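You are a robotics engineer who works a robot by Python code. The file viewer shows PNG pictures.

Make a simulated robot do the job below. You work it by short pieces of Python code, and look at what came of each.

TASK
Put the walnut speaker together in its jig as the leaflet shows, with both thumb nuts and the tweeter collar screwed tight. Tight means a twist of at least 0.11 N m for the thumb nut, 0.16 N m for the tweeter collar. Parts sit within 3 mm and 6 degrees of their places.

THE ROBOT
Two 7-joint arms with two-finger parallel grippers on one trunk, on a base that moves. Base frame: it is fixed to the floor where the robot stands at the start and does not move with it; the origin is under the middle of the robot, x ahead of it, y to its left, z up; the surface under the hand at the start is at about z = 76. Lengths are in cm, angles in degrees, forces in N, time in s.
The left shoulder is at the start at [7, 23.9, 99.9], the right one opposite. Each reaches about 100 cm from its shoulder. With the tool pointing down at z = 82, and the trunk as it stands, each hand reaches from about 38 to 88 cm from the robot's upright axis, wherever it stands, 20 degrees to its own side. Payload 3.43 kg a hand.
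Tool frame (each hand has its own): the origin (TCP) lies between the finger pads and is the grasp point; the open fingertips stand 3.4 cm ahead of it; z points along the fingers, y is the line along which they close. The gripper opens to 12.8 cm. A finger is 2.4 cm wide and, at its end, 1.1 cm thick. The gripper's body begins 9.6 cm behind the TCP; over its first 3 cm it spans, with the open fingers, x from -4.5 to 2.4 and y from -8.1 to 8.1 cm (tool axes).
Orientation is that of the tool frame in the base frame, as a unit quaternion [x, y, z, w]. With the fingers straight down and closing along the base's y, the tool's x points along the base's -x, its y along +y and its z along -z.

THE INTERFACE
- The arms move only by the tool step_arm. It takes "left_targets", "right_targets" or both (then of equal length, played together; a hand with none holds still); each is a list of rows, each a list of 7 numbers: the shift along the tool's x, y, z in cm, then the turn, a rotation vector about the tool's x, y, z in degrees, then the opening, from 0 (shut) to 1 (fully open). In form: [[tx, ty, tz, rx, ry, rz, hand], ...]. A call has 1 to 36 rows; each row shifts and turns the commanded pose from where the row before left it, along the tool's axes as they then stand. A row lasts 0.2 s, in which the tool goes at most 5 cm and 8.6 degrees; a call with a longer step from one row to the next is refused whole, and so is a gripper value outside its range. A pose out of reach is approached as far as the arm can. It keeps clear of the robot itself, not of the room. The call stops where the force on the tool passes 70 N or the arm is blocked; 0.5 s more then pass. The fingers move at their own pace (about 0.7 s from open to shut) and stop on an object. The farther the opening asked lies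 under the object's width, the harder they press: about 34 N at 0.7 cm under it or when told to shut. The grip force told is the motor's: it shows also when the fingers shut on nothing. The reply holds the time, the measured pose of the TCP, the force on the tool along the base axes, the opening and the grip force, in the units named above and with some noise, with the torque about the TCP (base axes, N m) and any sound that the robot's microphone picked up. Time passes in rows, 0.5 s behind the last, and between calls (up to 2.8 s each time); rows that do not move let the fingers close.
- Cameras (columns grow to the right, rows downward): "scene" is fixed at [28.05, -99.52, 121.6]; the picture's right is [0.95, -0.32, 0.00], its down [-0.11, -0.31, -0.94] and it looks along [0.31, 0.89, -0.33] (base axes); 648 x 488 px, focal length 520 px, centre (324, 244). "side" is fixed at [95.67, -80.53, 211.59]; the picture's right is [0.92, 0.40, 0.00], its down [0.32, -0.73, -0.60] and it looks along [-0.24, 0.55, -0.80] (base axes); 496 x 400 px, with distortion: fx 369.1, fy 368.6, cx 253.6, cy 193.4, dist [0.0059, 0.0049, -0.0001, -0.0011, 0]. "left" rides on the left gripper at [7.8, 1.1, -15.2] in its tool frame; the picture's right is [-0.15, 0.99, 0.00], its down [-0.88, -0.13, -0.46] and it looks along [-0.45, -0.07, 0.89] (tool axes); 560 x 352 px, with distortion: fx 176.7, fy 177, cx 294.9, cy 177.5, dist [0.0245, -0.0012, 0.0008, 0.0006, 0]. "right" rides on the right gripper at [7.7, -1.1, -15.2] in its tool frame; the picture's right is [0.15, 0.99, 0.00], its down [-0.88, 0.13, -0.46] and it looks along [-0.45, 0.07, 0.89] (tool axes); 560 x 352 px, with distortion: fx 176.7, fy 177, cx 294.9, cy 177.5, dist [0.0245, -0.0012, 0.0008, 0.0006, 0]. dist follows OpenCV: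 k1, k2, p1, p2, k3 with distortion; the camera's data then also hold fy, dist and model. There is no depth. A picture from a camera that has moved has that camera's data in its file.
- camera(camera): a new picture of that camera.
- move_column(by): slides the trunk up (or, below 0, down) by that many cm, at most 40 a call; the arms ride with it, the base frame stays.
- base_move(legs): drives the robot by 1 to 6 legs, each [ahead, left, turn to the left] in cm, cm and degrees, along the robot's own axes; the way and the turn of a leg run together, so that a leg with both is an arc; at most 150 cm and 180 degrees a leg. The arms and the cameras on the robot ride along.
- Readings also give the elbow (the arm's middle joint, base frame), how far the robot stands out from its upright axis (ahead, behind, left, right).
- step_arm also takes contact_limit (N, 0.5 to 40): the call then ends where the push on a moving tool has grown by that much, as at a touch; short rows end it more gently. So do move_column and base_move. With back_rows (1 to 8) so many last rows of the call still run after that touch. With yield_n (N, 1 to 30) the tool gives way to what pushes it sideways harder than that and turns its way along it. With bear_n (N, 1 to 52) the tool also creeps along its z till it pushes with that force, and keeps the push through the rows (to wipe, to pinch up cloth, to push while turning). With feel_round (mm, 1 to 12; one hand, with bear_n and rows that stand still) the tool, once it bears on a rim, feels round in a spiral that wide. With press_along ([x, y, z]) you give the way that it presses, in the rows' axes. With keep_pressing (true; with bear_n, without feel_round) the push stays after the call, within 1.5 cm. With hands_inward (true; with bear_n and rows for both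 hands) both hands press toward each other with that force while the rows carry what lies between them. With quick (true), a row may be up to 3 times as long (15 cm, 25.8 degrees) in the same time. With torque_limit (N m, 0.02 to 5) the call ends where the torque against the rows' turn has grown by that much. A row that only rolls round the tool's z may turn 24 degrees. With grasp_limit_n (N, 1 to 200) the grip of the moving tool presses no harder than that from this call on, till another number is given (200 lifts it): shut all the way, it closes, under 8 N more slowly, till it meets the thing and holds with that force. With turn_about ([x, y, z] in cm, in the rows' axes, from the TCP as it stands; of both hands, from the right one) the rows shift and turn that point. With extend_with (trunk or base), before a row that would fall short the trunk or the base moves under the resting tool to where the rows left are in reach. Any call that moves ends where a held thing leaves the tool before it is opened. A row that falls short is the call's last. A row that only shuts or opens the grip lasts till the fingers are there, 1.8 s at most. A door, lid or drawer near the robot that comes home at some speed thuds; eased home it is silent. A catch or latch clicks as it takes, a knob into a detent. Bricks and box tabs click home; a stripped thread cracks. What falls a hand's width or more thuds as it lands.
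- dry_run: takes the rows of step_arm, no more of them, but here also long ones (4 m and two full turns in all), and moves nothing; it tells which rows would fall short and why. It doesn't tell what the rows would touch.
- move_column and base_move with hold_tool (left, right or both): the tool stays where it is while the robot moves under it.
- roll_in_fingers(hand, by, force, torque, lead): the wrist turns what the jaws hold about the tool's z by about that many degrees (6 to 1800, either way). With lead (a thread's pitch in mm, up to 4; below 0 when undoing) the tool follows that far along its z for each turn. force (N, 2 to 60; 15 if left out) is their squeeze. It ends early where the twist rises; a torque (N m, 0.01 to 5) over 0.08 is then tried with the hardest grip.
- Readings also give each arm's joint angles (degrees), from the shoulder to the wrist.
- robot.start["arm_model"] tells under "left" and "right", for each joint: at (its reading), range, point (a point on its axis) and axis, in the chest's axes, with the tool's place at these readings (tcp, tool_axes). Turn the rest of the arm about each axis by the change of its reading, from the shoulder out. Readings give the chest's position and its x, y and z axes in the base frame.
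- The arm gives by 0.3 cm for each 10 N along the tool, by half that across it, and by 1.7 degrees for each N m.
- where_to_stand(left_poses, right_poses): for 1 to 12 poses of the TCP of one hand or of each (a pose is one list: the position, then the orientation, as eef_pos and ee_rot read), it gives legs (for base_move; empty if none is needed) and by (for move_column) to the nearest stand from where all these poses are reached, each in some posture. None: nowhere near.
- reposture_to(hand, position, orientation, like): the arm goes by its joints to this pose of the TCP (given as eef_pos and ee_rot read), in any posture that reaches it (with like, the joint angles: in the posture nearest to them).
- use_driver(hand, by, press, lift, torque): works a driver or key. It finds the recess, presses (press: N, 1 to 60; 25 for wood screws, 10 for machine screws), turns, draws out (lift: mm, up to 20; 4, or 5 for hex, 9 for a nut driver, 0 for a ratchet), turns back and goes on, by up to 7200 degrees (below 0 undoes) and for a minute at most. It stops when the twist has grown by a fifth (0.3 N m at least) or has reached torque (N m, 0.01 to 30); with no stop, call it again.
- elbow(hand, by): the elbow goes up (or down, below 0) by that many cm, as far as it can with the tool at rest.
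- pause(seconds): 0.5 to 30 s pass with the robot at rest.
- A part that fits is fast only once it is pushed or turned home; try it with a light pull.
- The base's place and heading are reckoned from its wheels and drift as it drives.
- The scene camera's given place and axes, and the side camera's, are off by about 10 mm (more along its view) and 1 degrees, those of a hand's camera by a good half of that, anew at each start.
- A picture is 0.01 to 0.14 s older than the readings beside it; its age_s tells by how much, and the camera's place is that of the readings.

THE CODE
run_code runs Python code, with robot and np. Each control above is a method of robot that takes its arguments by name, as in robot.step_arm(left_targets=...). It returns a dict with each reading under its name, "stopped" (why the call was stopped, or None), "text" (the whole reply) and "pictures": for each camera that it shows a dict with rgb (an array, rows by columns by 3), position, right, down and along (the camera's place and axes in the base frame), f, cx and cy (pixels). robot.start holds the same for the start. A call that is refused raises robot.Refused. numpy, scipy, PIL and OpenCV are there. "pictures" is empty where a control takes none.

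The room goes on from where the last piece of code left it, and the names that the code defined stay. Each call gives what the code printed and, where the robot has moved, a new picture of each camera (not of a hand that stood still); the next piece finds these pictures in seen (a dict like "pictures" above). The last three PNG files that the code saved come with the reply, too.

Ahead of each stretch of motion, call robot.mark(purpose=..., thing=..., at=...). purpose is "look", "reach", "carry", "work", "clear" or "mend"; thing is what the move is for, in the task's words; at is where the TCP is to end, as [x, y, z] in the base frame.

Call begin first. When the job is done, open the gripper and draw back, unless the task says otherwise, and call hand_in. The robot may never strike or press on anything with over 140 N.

Request:
begin()

```text
The code runs in /workdir/runs/start0.
clock: 0.0
left_eef_pos: [34.66, 47.79, 107.85]
left_ee_rot: [0.0, 1.0, -0.001, -0.001]
left_force: [0.7, -0.4, -0.1]
left_torque: [0.0, -0.04, -0.02]
left_opening: 12.81
left_grasp_force: 0.0
left_joint angles: [16.7, 126.4, 6.8, 113.5, 132.4, -96.7, 22.8]
left_elbow: [2.87, 58.12, 125.69]
right_eef_pos: [66.01, 9.03, 112.34]
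right_ee_rot: [0.0, 1.0, 0.0, 0.0]
right_force: [0.9, 0.6, -0.5]
right_torque: [0.0, -0.02, -0.03]
right_opening: 12.79
right_grasp_force: 0.0
right_joint angles: [120.7, -14.7, -85.2, 24.3, -73.6, 115.1, -136.0]
right_elbow: [41.72, -9.75, 120.8]
trunk travel left (down, up): [-48.0, 46.0]
robot x, y, heading: [0.17, 0.23, 0.1]
stands out: [71.8, 29.9, 67.1, 31.0]
chest position: [0.36, 0.1, 99.9]
chest axes: [[1.0, 0.0, -0.003], [0.0, 1.0, -0.0024], [0.003, 0.0024, 1.0]]
at 0 s; pictures: scene, right, left, side
```

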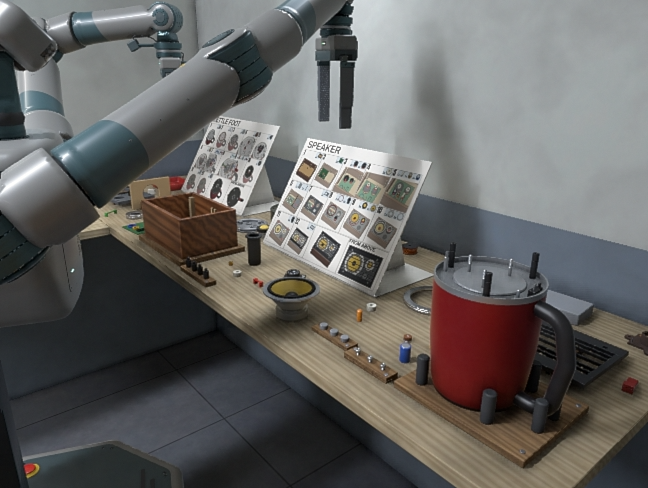

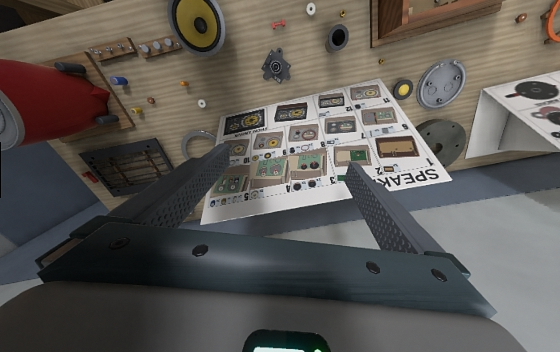

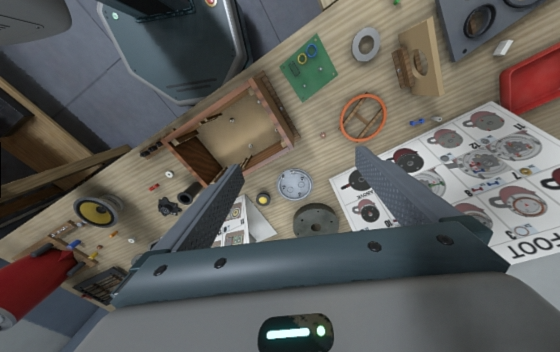

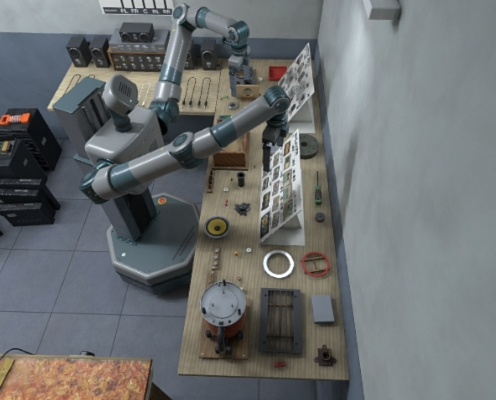

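```python
import numpy as np, cv2, os
from PIL import Image
print(os.getcwd())
print(robot.start.keys())
P=robot.start['pictures']
for k,v in P.items():
    print(k,{a:(b if a!='rgb' else b.shape) for a,b in v.items()})
    Image.fromarray(v['rgb']).save(f's0_{k}.png')
def crop(img,x0,y0,x1,y1,s,name):
    im=Image.fromarray(img[y0:y1,x0:x1]).resize(((x1-x0)*s,(y1-y0)*s),Image.LANCZOS); im.save(name)
crop(P['scene']['rgb'],255,130,440,305,6,'a.png')
crop(P['right']['rgb'],190,70,460,230,5,'b.png')
print(robot.start['arm_model'])
print(robot.start['text'])
```

```text
/workdir/runs/start0
dict_keys(['stopped', 'text', 'clock', 'left_eef_pos', 'left_ee_rot', 'left_force', 'left_torque', 'left_opening', 'left_grasp_force', 'left_joint angles', 'left_elbow', 'right_eef_pos', 'right_ee_rot', 'right_force', 'right_torque', 'right_opening', 'right_grasp_force', 'right_joint angles', 'right_elbow', 'trunk travel left (down, up)', 'robot x, y, heading', 'stands out', 'chest position', 'chest axes', 'pictures', 'arm_model'])
scene {'position': array([ 28.05, -99.52, 121.6 ]), 'right': array([ 0.9461, -0.3238,  0.    ]), 'down': array([-0.1075, -0.314 , -0.9433]), 'along': array([ 0.3055,  0.8925, -0.3318]), 'f': 520.2, 'cx': 324.0, 'cy': 244.0, 'age_s': 0.054, 'rgb': (488, 648, 3)}
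right {'position': array([ 58.22,   7.88, 127.55]), 'right': array([-1.449e-01,  9.894e-01, -7.000e-04]), 'down': array([0.8813, 0.1294, 0.4544]), 'along': array([ 0.4497,  0.0652, -0.8908]), 'f': 176.7, 'cx': 294.9, 'cy': 177.5, 'fy': 177.0, 'dist': array([ 0.0245, -0.0012,  0.0008,  0.0006,  0.    ]), 'model': 'radial', 'age_s': 0.046, 'rgb': (352, 560, 3)}
left {'position': array([ 26.82,  48.96, 123.12]), 'right': array([ 1.453e-01,  9.894e-01, -2.000e-04]), 'down': array([ 0.8815, -0.1294,  0.454 ]), 'along': array([ 0.4492, -0.0661, -0.891 ]), 'f': 176.7, 'cx': 294.9, 'cy': 177.5, 'fy': 177.0, 'dist': array([ 0.0245, -0.0012,  0.0008,  0.0006,  0.    ]), 'model': 'radial', 'age_s': 0.036, 'rgb': (352, 560, 3)}
side {'position': array([ 95.67, -80.53, 211.59]), 'right': array([0.9177, 0.3972, 0.    ]), 'down': array([ 0.3165, -0.7312, -0.6043]), 'along': array([-0.24  ,  0.5546, -0.7968]), 'f': 369.1, 'cx': 253.6, 'cy': 193.4, 'fy': 368.6, 'dist': array([ 0.0059,  0.0049, -0.0001, -0.0011,  0.    ]), 'model': 'radial', 'age_s': 0.025, 'rgb': (400, 496, 3)}
{'left': {'at': [16.69, 126.36, 6.77, 113.49, 132.37, -96.73, 22.8], 'range': [[-66.0, 170.0], [-23.0, 147.0], [-147.0, 147.0], [2.0, 144.0], [-164.0, 164.0], [-115.0, 115.0], [-172.0, 172.0]], 'point': [[6.7, 16.09, 0.09], [6.7, 23.71, 0.11], [4.49, 34.04, 7.43], [2.34, 57.92, 25.74], [12.88, 56.08, 29.23], [33.82, 47.26, 31.99], [33.85, 47.28, 26.49]], 'axis': [[0.0, -1.0, -0.0024], [0.957, -0.0007, 0.2901], [0.172, -0.804, -0.5693], [0.3448, 0.5904, -0.7297], [-0.9149, 0.3853, -0.1205], [-0.3875, -0.9218, -0.0055], [-0.0052, -0.0038, 1.0]], 'slides': [False, False, False, False, False, False, False], 'tcp': [33.94, 47.35, 8.39], 'tool_axes': [[-1.0, 0.0, -0.0052], [-0.0001, 1.0, 0.0038], [0.0052, 0.0038, -1.0]]},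 'right': {'at': [120.75, -14.7, -85.19, 24.32, -73.61, 115.11, -135.98], 'range': [[-66.0, 170.0], [-23.0, 147.0], [-147.0, 147.0], [2.0, 144.0], [-164.0, 164.0], [-115.0, 115.0], [-172.0, 172.0]], 'point': [[6.7, -16.57, 0.02], [6.7, -24.18, 0.0], [17.36, -20.94, 6.39], [41.4, -10.22, 21.14], [50.28, -5.99, 26.61], [65.13, 8.37, 36.46], [65.17, 8.39, 30.96]], 'axis': [[0.0, -1.0, -0.0024], [0.5138, 0.002, -0.8579], [0.8298, 0.2525, 0.4976], [-0.4938, -0.0831, 0.8656], [0.6491, 0.6271, 0.4305], [-0.6945, 0.7195, -0.001], [0.0056, 0.004, -1.0]], 'slides': [False, False, False, False, False, False, False], 'tcp': [65.27, 8.46, 12.86], 'tool_axes': [[-1.0, 0.0006, -0.0056], [0.0005, 1.0, 0.004], [0.0056, 0.004, -1.0]]}}
clock: 0.0
left_eef_pos: [34.66, 47.79, 107.85]
left_ee_rot: [0.0, 1.0, -0.001, -0.001]
left_force: [0.7, -0.4, -0.1]
left_torque: [0.0, -0.04, -0.02]
left_opening: 12.81
left_grasp_force: 0.0
left_joint angles: [16.7, 126.4, 6.8, 113.5, 132.4, -96.7, 22.8]
left_elbow: [2.87, 58.12, 125.69]
right_eef_pos: [66.01, 9.03, 112.34]
right_ee_rot: [0.0, 1.0, 0.0, 0.0]
right_force: [0.9, 0.6, -0.5]
right_torque: [0.0, -0.02, -0.03]
right_opening: 12.79
right_grasp_force: 0.0
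right_joint angles: [120.7, -14.7, -85.2, 24.3, -73.6, 115.1, -136.0]
right_elbow: [41.72, -9.75, 120.8]
trunk travel left (down, up): [-48.0, 46.0]
robot x, y, heading: [0.17, 0.23, 0.1]
stands out: [71.8, 29.9, 67.1, 31.0]
chest position: [0.36, 0.1, 99.9]
chest axes: [[1.0, 0.0, -0.003], [0.0, 1.0, -0.0024], [0.003, 0.0024, 1.0]]
at 0 s; pictures: s0_side.png, a.png, b.png
```

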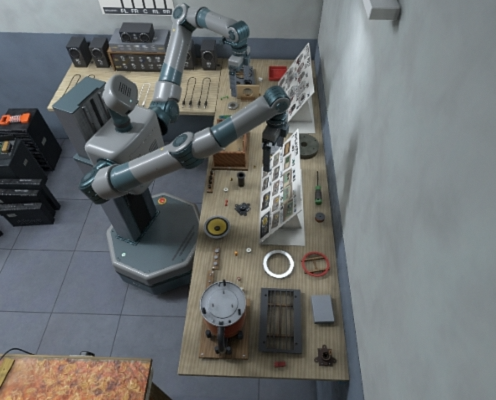

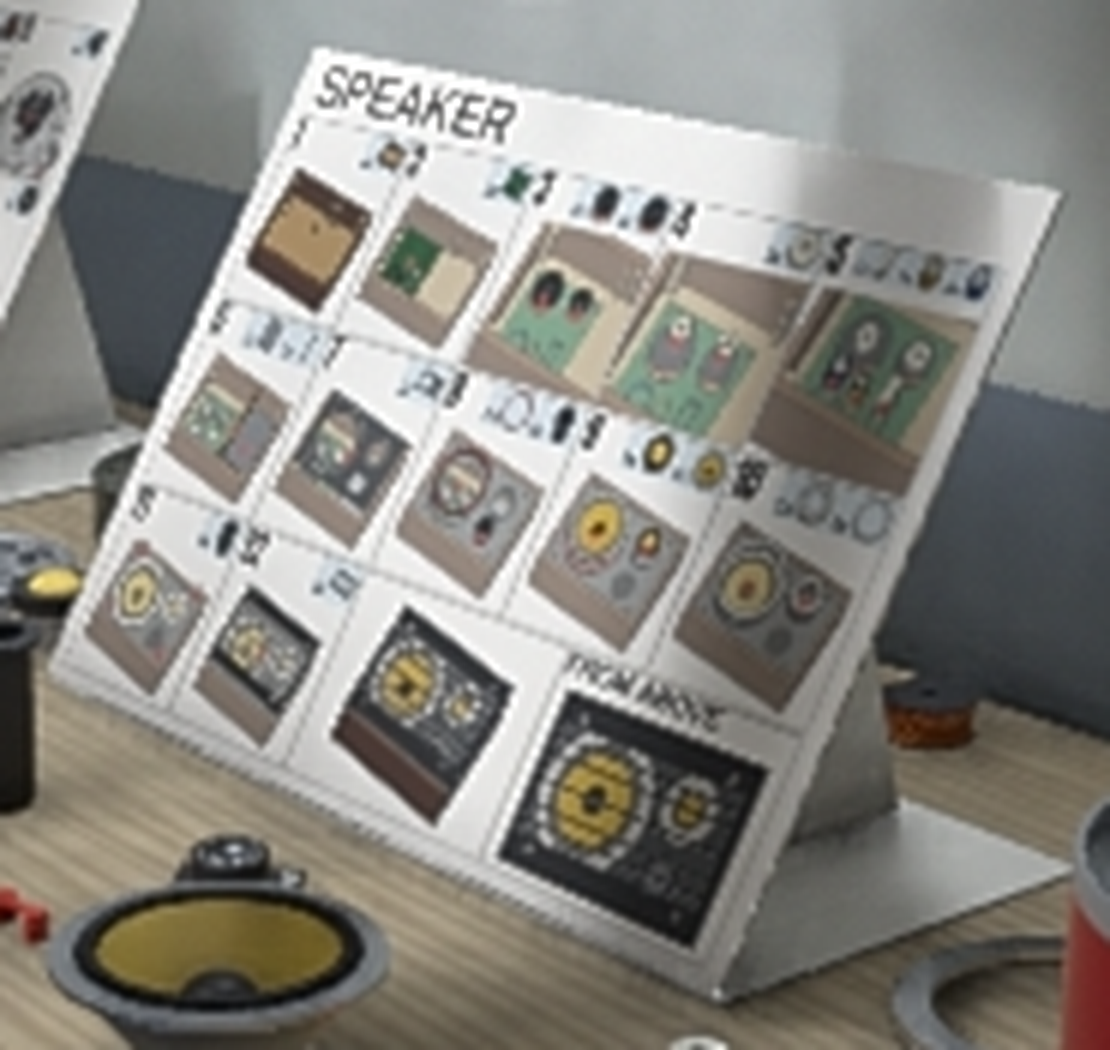

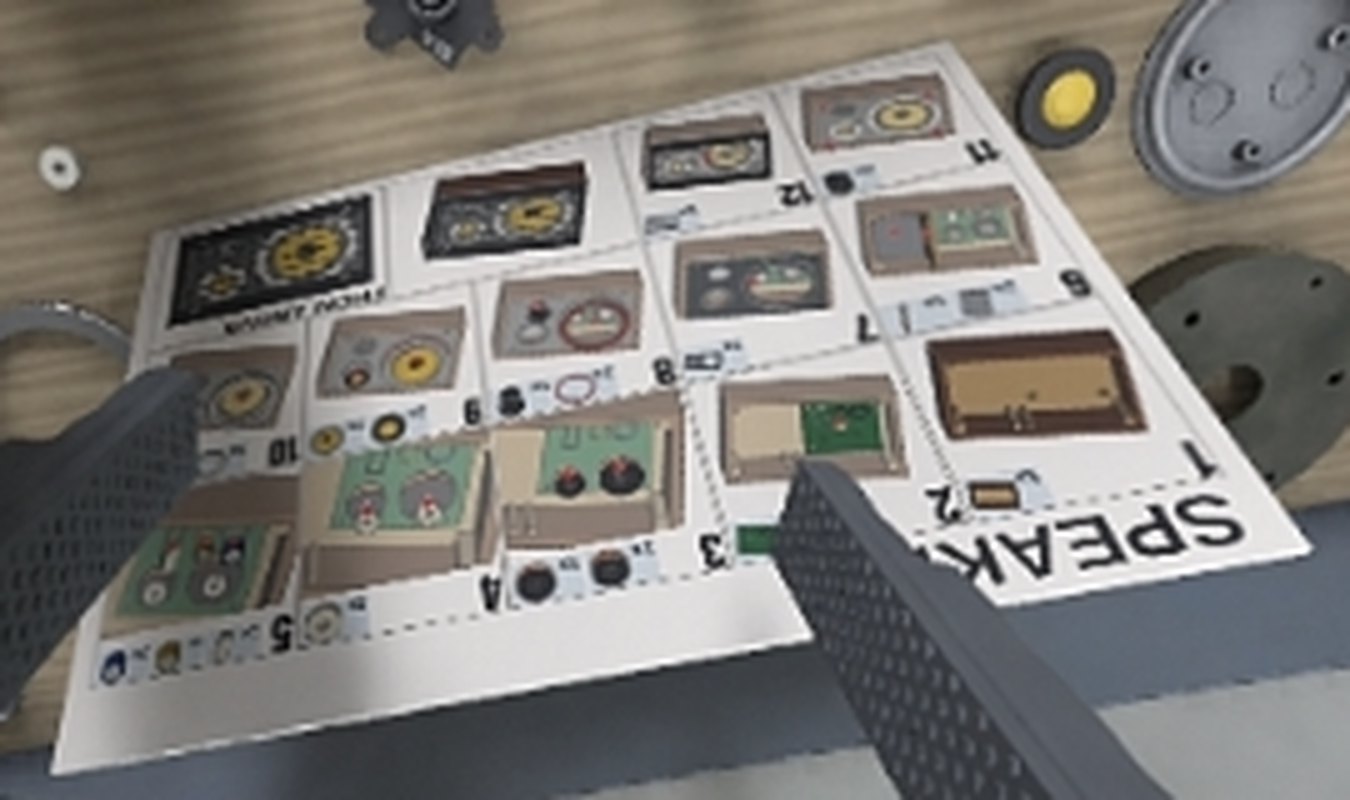

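```python
def snap(cam,n=6):
    ims=[];
    for i in range(n):
        r=robot.camera(camera=cam); p=r['pictures'][cam]; ims.append(p['rgb'].astype(np.float32))
    p=dict(p); p['rgb']=np.clip(np.mean(ims,0)+0.5,0,255).astype(np.uint8); p['_r']=r
    return p
S0={c:snap(c) for c in ['scene','side','left','right']}
print(S0['left']['_r']['text'])
for k,v in S0.items(): print(k,v['position'],v['along'])
crop(S0['left']['rgb'],130,0,560,260,4,'a.png')
crop(S0['right']['rgb'],40,0,560,220,3,'b.png')
crop(S0['side']['rgb'],170,40,360,390,4,'c.png')
```

```text
taken
scene [ 28.05 -99.52 121.6 ] [ 0.3055  0.8925 -0.3318]
side [ 95.67 -80.53 211.59] [-0.24    0.5546 -0.7968]
left [ 26.82  48.96 123.12] [ 0.4492 -0.0661 -0.891 ]
right [ 58.22   7.88 127.55] [ 0.4497  0.0652 -0.8908]
at 0 s; pictures: a.png, b.png, c.png
```

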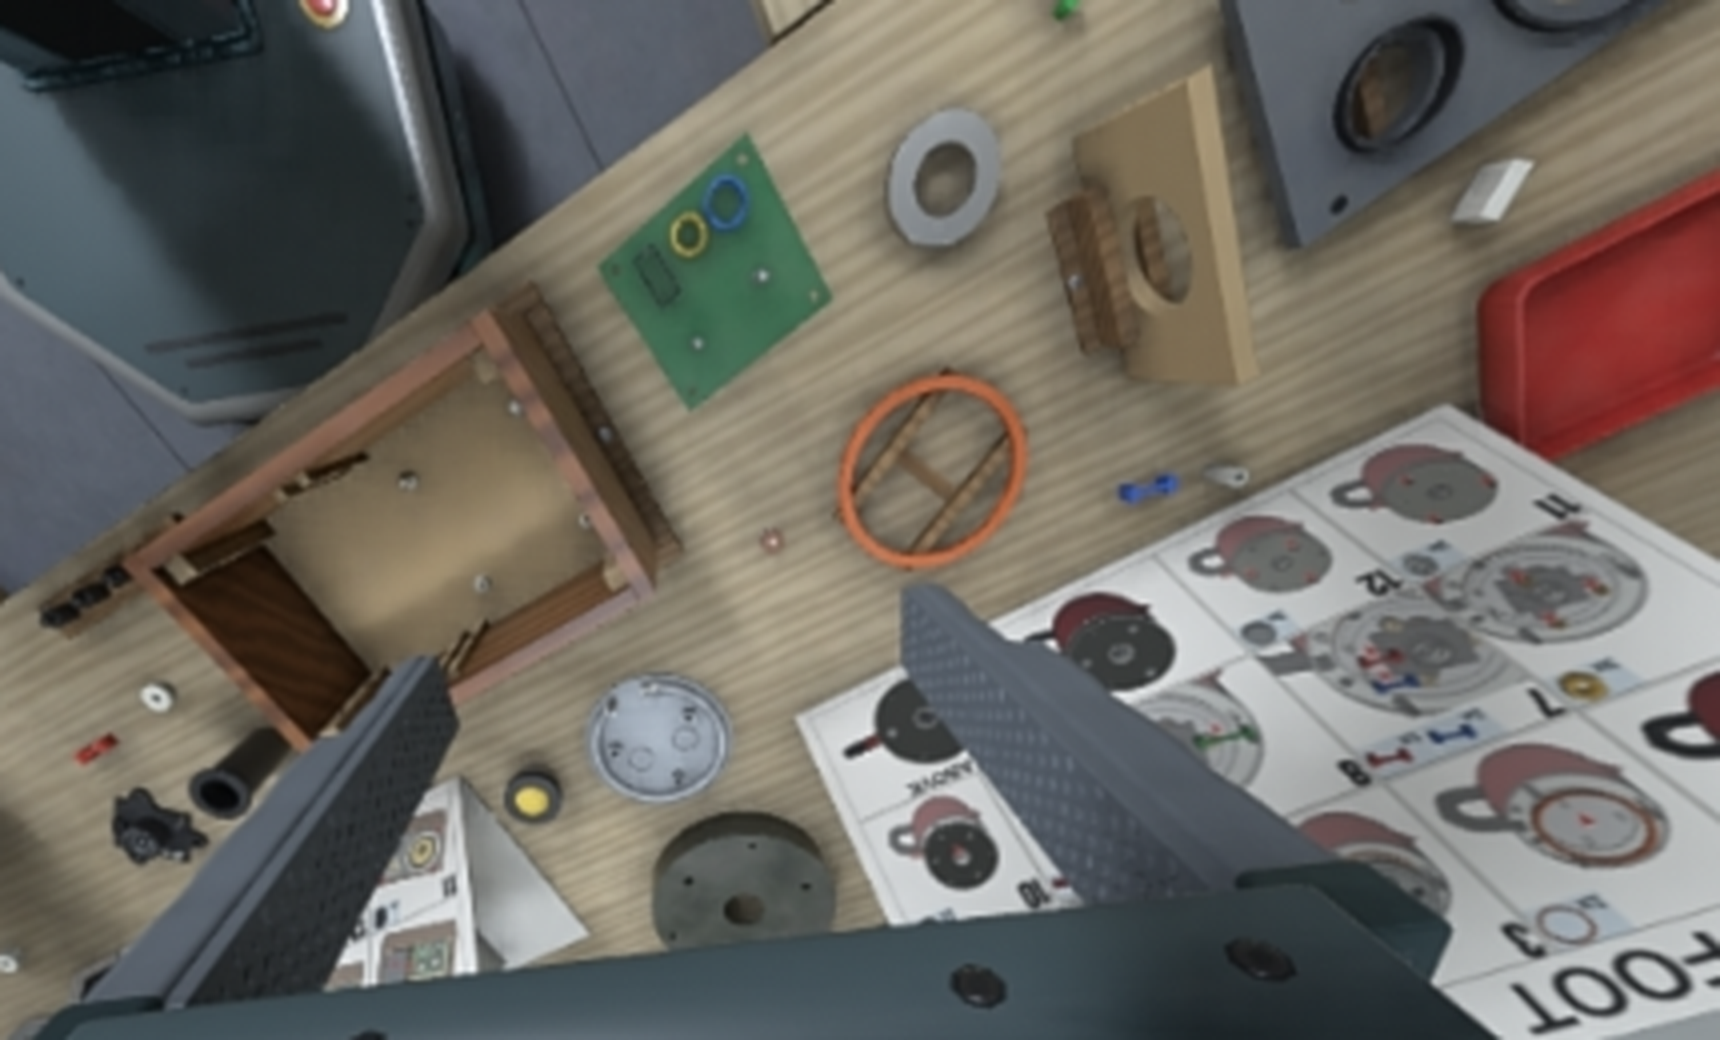

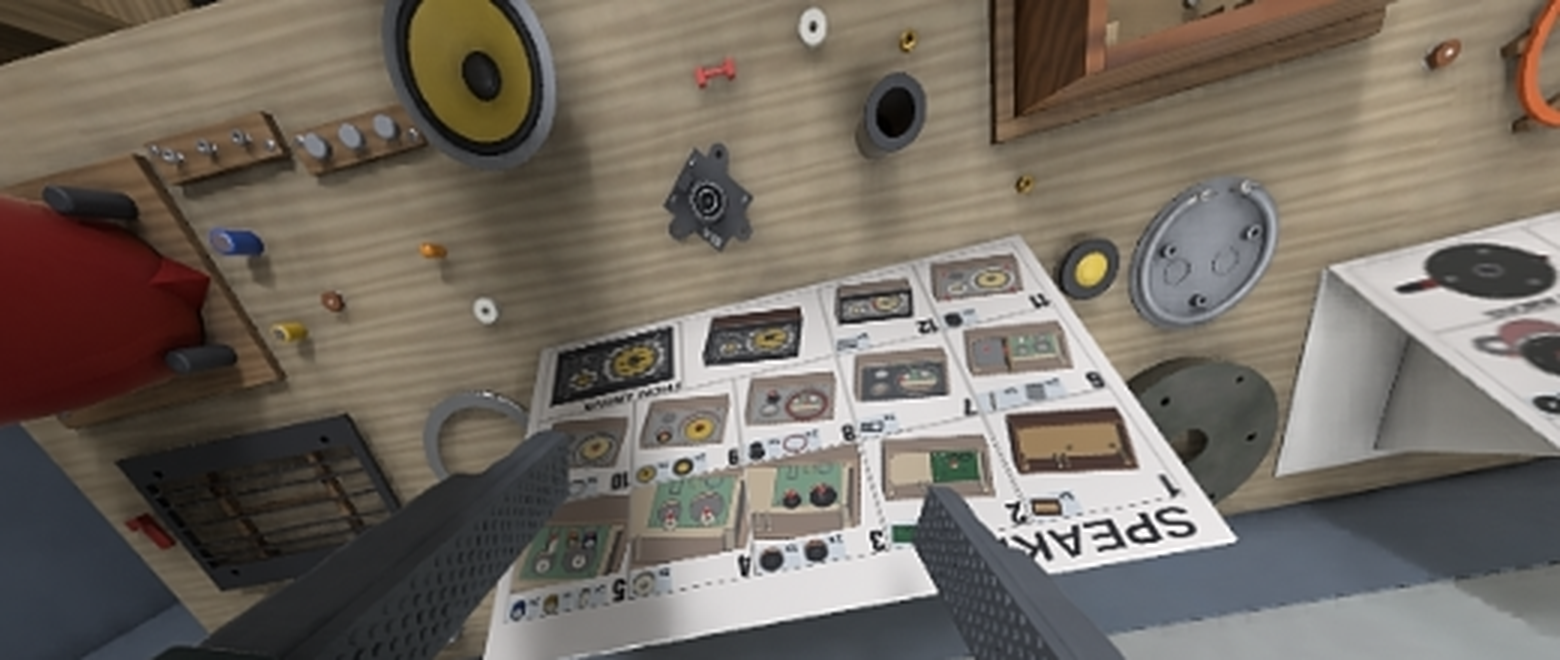

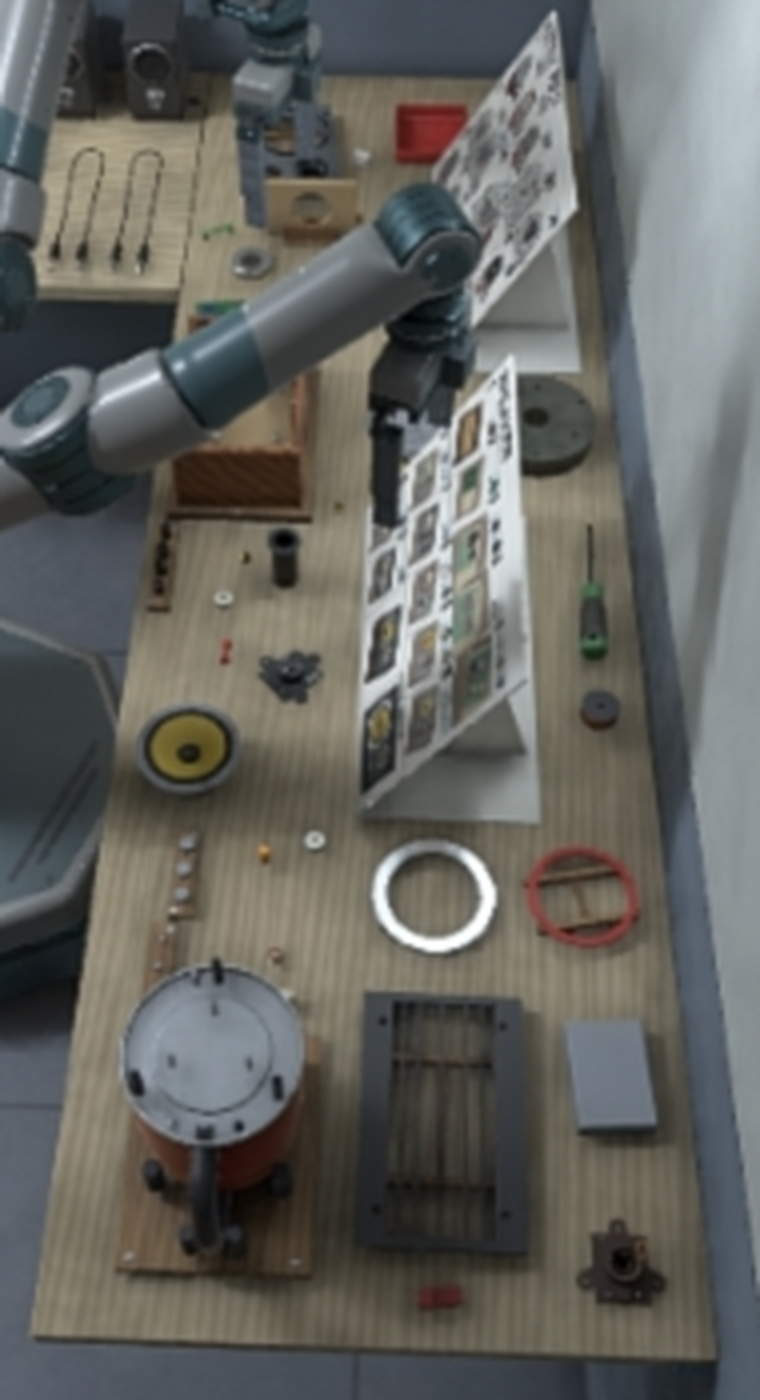

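```python
lib = r'''
import numpy as np, cv2, pickle
from PIL import Image, ImageDraw
from scipy.spatial.transform import Rotation as Rot
from scipy.optimize import least_squares
np.set_printoptions(precision=3,suppress=True,linewidth=150)
def camR(p): 
    M=np.array([p['right'],p['down'],p['along']],float); u,s,vt=np.linalg.svd(M); return u@vt
def proj(p,X):
    X=np.asarray(X,float); sh=X.shape[:-1]; X=X.reshape(-1,3)
    c=(X-p['position'])@camR(p).T
    z=np.where(c[:,2]>1e-3,c[:,2],np.nan)
    x=c[:,0]/z; y=c[:,1]/z
    d=p.get('dist',np.zeros(5)); r2=x*x+y*y
    k=1+d[0]*r2+d[1]*r2*r2+d[4]*r2**3
    k=np.where(r2<9,k,np.nan)
    xd=x*k+2*d[2]*x*y+d[3]*(r2+2*x*x); yd=y*k+d[2]*(r2+2*y*y)+2*d[3]*x*y
    return np.stack([p['f']*xd+p['cx'],p.get('fy',p['f'])*yd+p['cy']],-1).reshape(sh+(2,))
def ray(p,uv):
    uv=np.asarray(uv,float); sh=uv.shape[:-1]; uv=uv.reshape(-1,2)
    xd=(uv[:,0]-p['cx'])/p['f']; yd=(uv[:,1]-p['cy'])/p.get('fy',p['f'])
    d=p.get('dist',np.zeros(5)); x=xd.copy(); y=yd.copy()
    for i in range(20):
        r2=x*x+y*y; k=1+d[0]*r2+d[1]*r2*r2+d[4]*r2**3
        x=(xd-2*d[2]*x*y-d[3]*(r2+2*x*x))/k; y=(yd-d[2]*(r2+2*y*y)-2*d[3]*x*y)/k
    v=np.stack([x,y,np.ones_like(x)],-1)@camR(p); v/=np.linalg.norm(v,axis=1,keepdims=True)
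    return v.reshape(sh+(3,))
def onz(p,uv,z):
    v=ray(p,uv); t=(z-p['position'][2])/v[...,2]; return p['position']+v*t[...,None]
def tri(obs):
    A=np.zeros((3,3)); b=np.zeros(3)
    for p,uv in obs:
        v=ray(p,uv); M=np.eye(3)-np.outer(v,v); A+=M; b+=M@p['position']
    X=np.linalg.solve(A,b); return X,[np.round(proj(p,X)-np.array(uv),1) for p,uv in obs]
def crop(img,x0,y0,x1,y1,s,name=None,grid=0,gain=1.0,gamma=1.0):
    if isinstance(img,dict): img=img['rgb']
    x0=int(max(x0,0));y0=int(max(y0,0));x1=int(min(x1,img.shape[1]));y1=int(min(y1,img.shape[0]))
    a=img[y0:y1,x0:x1]
    if gain!=1 or gamma!=1: a=np.clip(255*(a/255.*gain)**gamma,0,255).astype(np.uint8)
    im=Image.fromarray(a).resize(((x1-x0)*s,(y1-y0)*s),Image.BICUBIC)
    if grid:
        d=ImageDraw.Draw(im)
        for x in range((x0//grid+1)*grid,x1,grid):
            X=(x-x0+.5)*s; d.line([(X,0),(X,8)],fill=(255,255,0)); d.text((X+2,8),str(x),fill=(255,255,0))
            for y in range((y0//grid+1)*grid,y1,grid):
                Y=(y-y0+.5)*s; d.line([(X-2,Y),(X+2,Y)],fill=(0,255,255)); d.line([(X,Y-2),(X,Y+2)],fill=(0,255,255))
        for y in range((y0//grid+1)*grid,y1,grid):
            Y=(y-y0+.5)*s; d.line([(0,Y),(8,Y)],fill=(255,255,0)); d.text((10,Y-5),str(y),fill=(255,255,0))
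    if name: im.save(name)
    return im
def ortho(p,xr,yr,z,s,name=None,grid=5,gamma=1.0,F=None):
    # picture: up = +x, left = +y (F: optional 4x4 local->base)
    H=int((xr[1]-xr[0])*s); W=int((yr[1]-yr[0])*s)
    xs=xr[1]-(np.arange(H)+.5)/s; ys=yr[1]-(np.arange(W)+.5)/s
    X=np.stack(list(np.meshgrid(xs,ys,indexing='ij'))+[np.full((H,W),z)],-1)
    if F is not None: X=X@F[:3,:3].T+F[:3,3]
    uv=np.nan_to_num(proj(p,X),nan=-99).astype(np.float32)
    a=cv2.remap(p['rgb'],uv[...,0],uv[...,1],cv2.INTER_CUBIC)
    if gamma!=1: a=np.clip(255*(a/255.)**gamma,0,255).astype(np.uint8)
    im=Image.fromarray(a)
    if grid:
        d=ImageDraw.Draw(im)
        for x in np.arange(np.ceil(xr[0]/grid)*grid,xr[1],grid):
            Y=(xr[1]-x)*s-.5; d.text((2,Y-5),'%g'%x,fill=(255,255,0))
            for y in np.arange(np.ceil(yr[0]/grid)*grid,yr[1],grid):
                Xp=(yr[1]-y)*s-.5; d.line([(Xp-2,Y),(Xp+2,Y)],fill=(0,255,255)); d.line([(Xp,Y-2),(Xp,Y+2)],fill=(0,255,255))
        for y in np.arange(np.ceil(yr[0]/grid)*grid,yr[1],grid):
            d.text(((yr[1]-y)*s-5,2),'%g'%y,fill=(255,255,0))
    if name: im.save(name)
    return im
def hcat(ims,name=None):
    W=sum(i.width for i in ims)+4*(len(ims)-1); H=max(i.height for i in ims); o=Image.new('RGB',(W,H)); x=0
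    for i in ims: o.paste(i,(x,0)); x+=i.width+4
    if name: o.save(name)
    return o
def vcat(ims,name=None):
    H=sum(i.height for i in ims)+4*(len(ims)-1); W=max(i.width for i in ims); o=Image.new('RGB',(W,H)); y=0
    for i in ims: o.paste(i,(0,y)); y+=i.height+4
    if name: o.save(name)
    return o
'''
open('lib1.py','w').write(lib); exec(lib)
ortho(S0['side'],(0,110),(-65,110),76,9,'a.png',grid=10)
ortho(S0['left'],(-10,90),(-30,115),76,10,'b.png',grid=10)
ortho(S0['right'],(20,110),(-65,60),76,11,'c.png',grid=10)
```

```text
at 0 s; pictures: a.png, b.png, c.png
```

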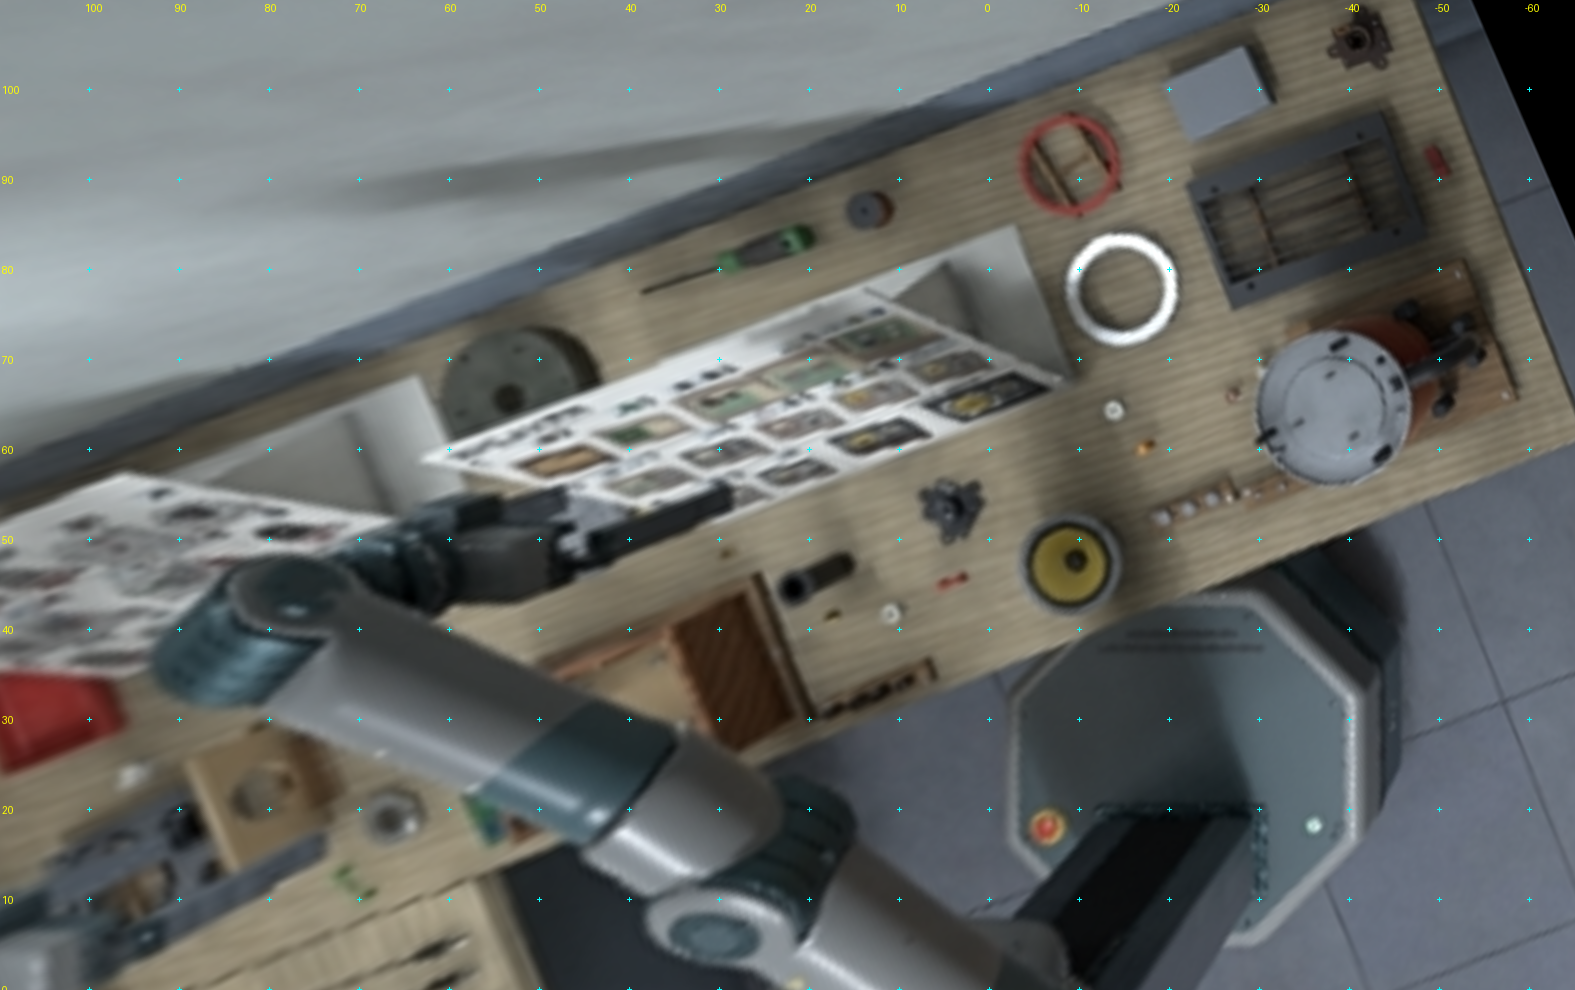

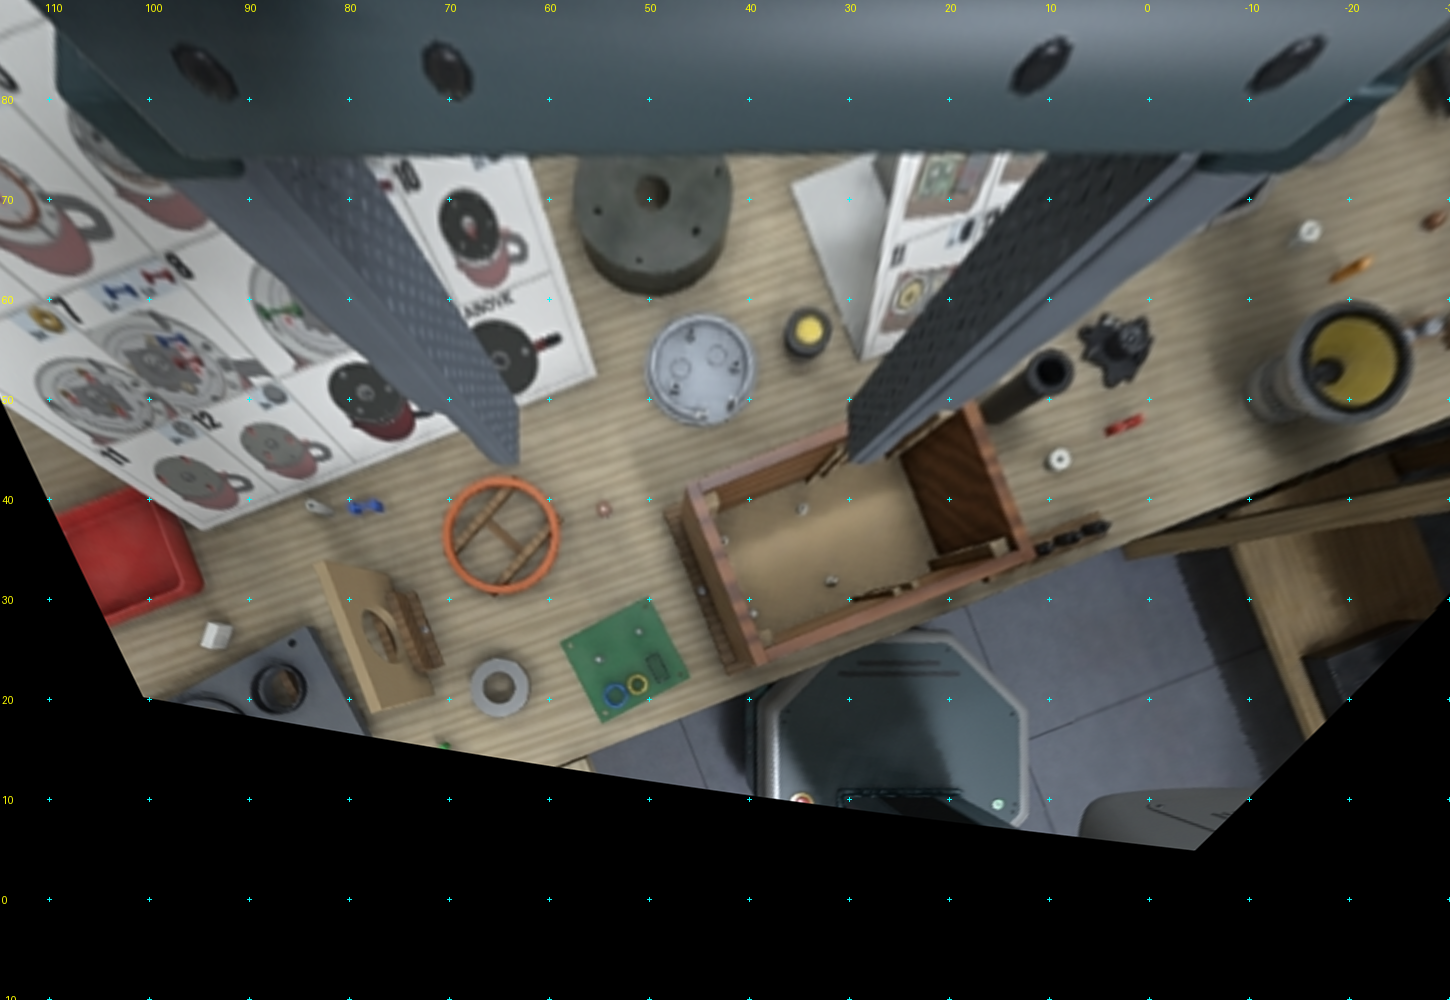

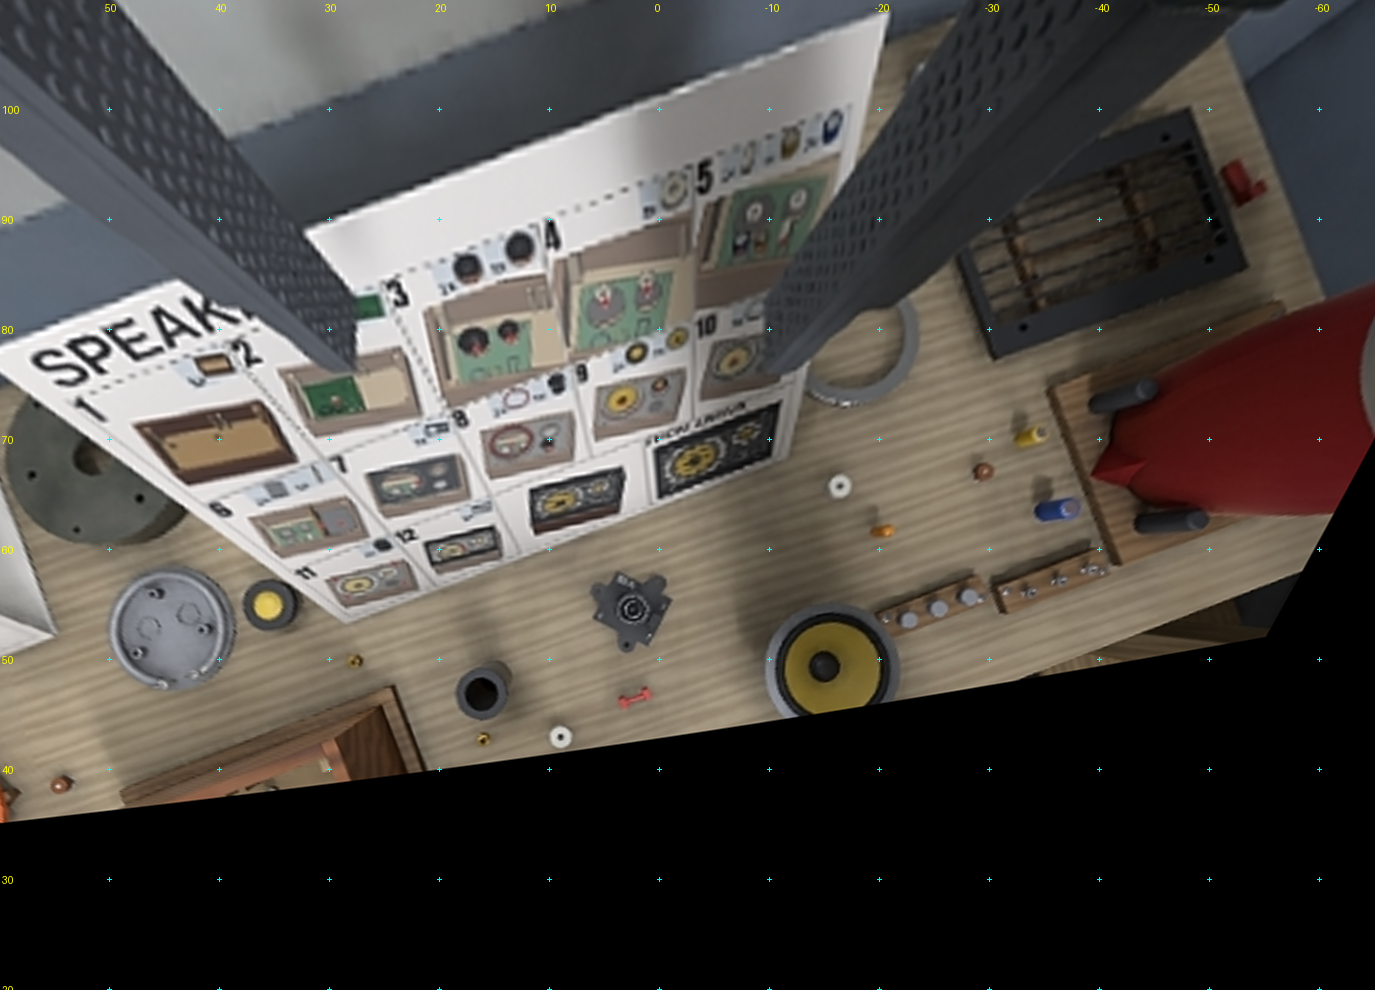

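```python
crop(S0['scene'],80,150,330,330,6,'a.png',grid=20)
crop(S0['side'],205,45,325,135,11,'b.png',grid=10)
# leaflet corners
pr=S0['right']; ps=S0['scene']
cr={'tl':(451.5,179.8),'tr':(200.5,224.3),'bl':(379.5,78.2),'br':(220.5,116.3)}
cs={'tl':(307.2,137.3),'tr':(431.7,161.2),'bl':(262.5,241.5),'br':(374.5,296.5)}
C={}
for k in cr: C[k],e=tri([(pr,cr[k]),(ps,cs[k])]); print(k,C[k],e)
def rect(p,c,W=1500,H=1050):
    # undistorted homography
    src=np.array([c['tl'],c['tr'],c['br'],c['bl']],float)
    v=ray(p,src)@camR(p).T; n=(v[:,:2]/v[:,2:]).astype(np.float32)
    Hm=cv2.getPerspectiveTransform(np.array([[0,0],[W,0],[W,H],[0,H]],np.float32),n)
    g=np.stack(list(np.meshgrid(np.arange(W),np.arange(H)))+[np.ones((H,W))],-1)@Hm.T
    g=g/g[...,2:]
    uv=proj(p,g@camR(p)+p['position']).astype(np.float32)
    return Image.fromarray(cv2.remap(p['rgb'],uv[...,0],uv[...,1],cv2.INTER_CUBIC))
rect(pr,cr).save('c.png')
```

```text
tl [ 68.331  33.953 102.495] [array([-3.2,  3.5]), array([-2.5,  0.2])]
tr [ 83.266  -6.175 102.164] [array([-0.3,  0.5]), array([-0.3,  0.3])]
bl [54.03  28.076 76.974] [array([-1.6,  2.5]), array([-2.2, -0.4])]
br [ 68.701 -11.537  76.249] [array([-0.4,  1.1]), array([-1.6,  0.4])]
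at 0 s; pictures: a.png, b.png, c.png
```

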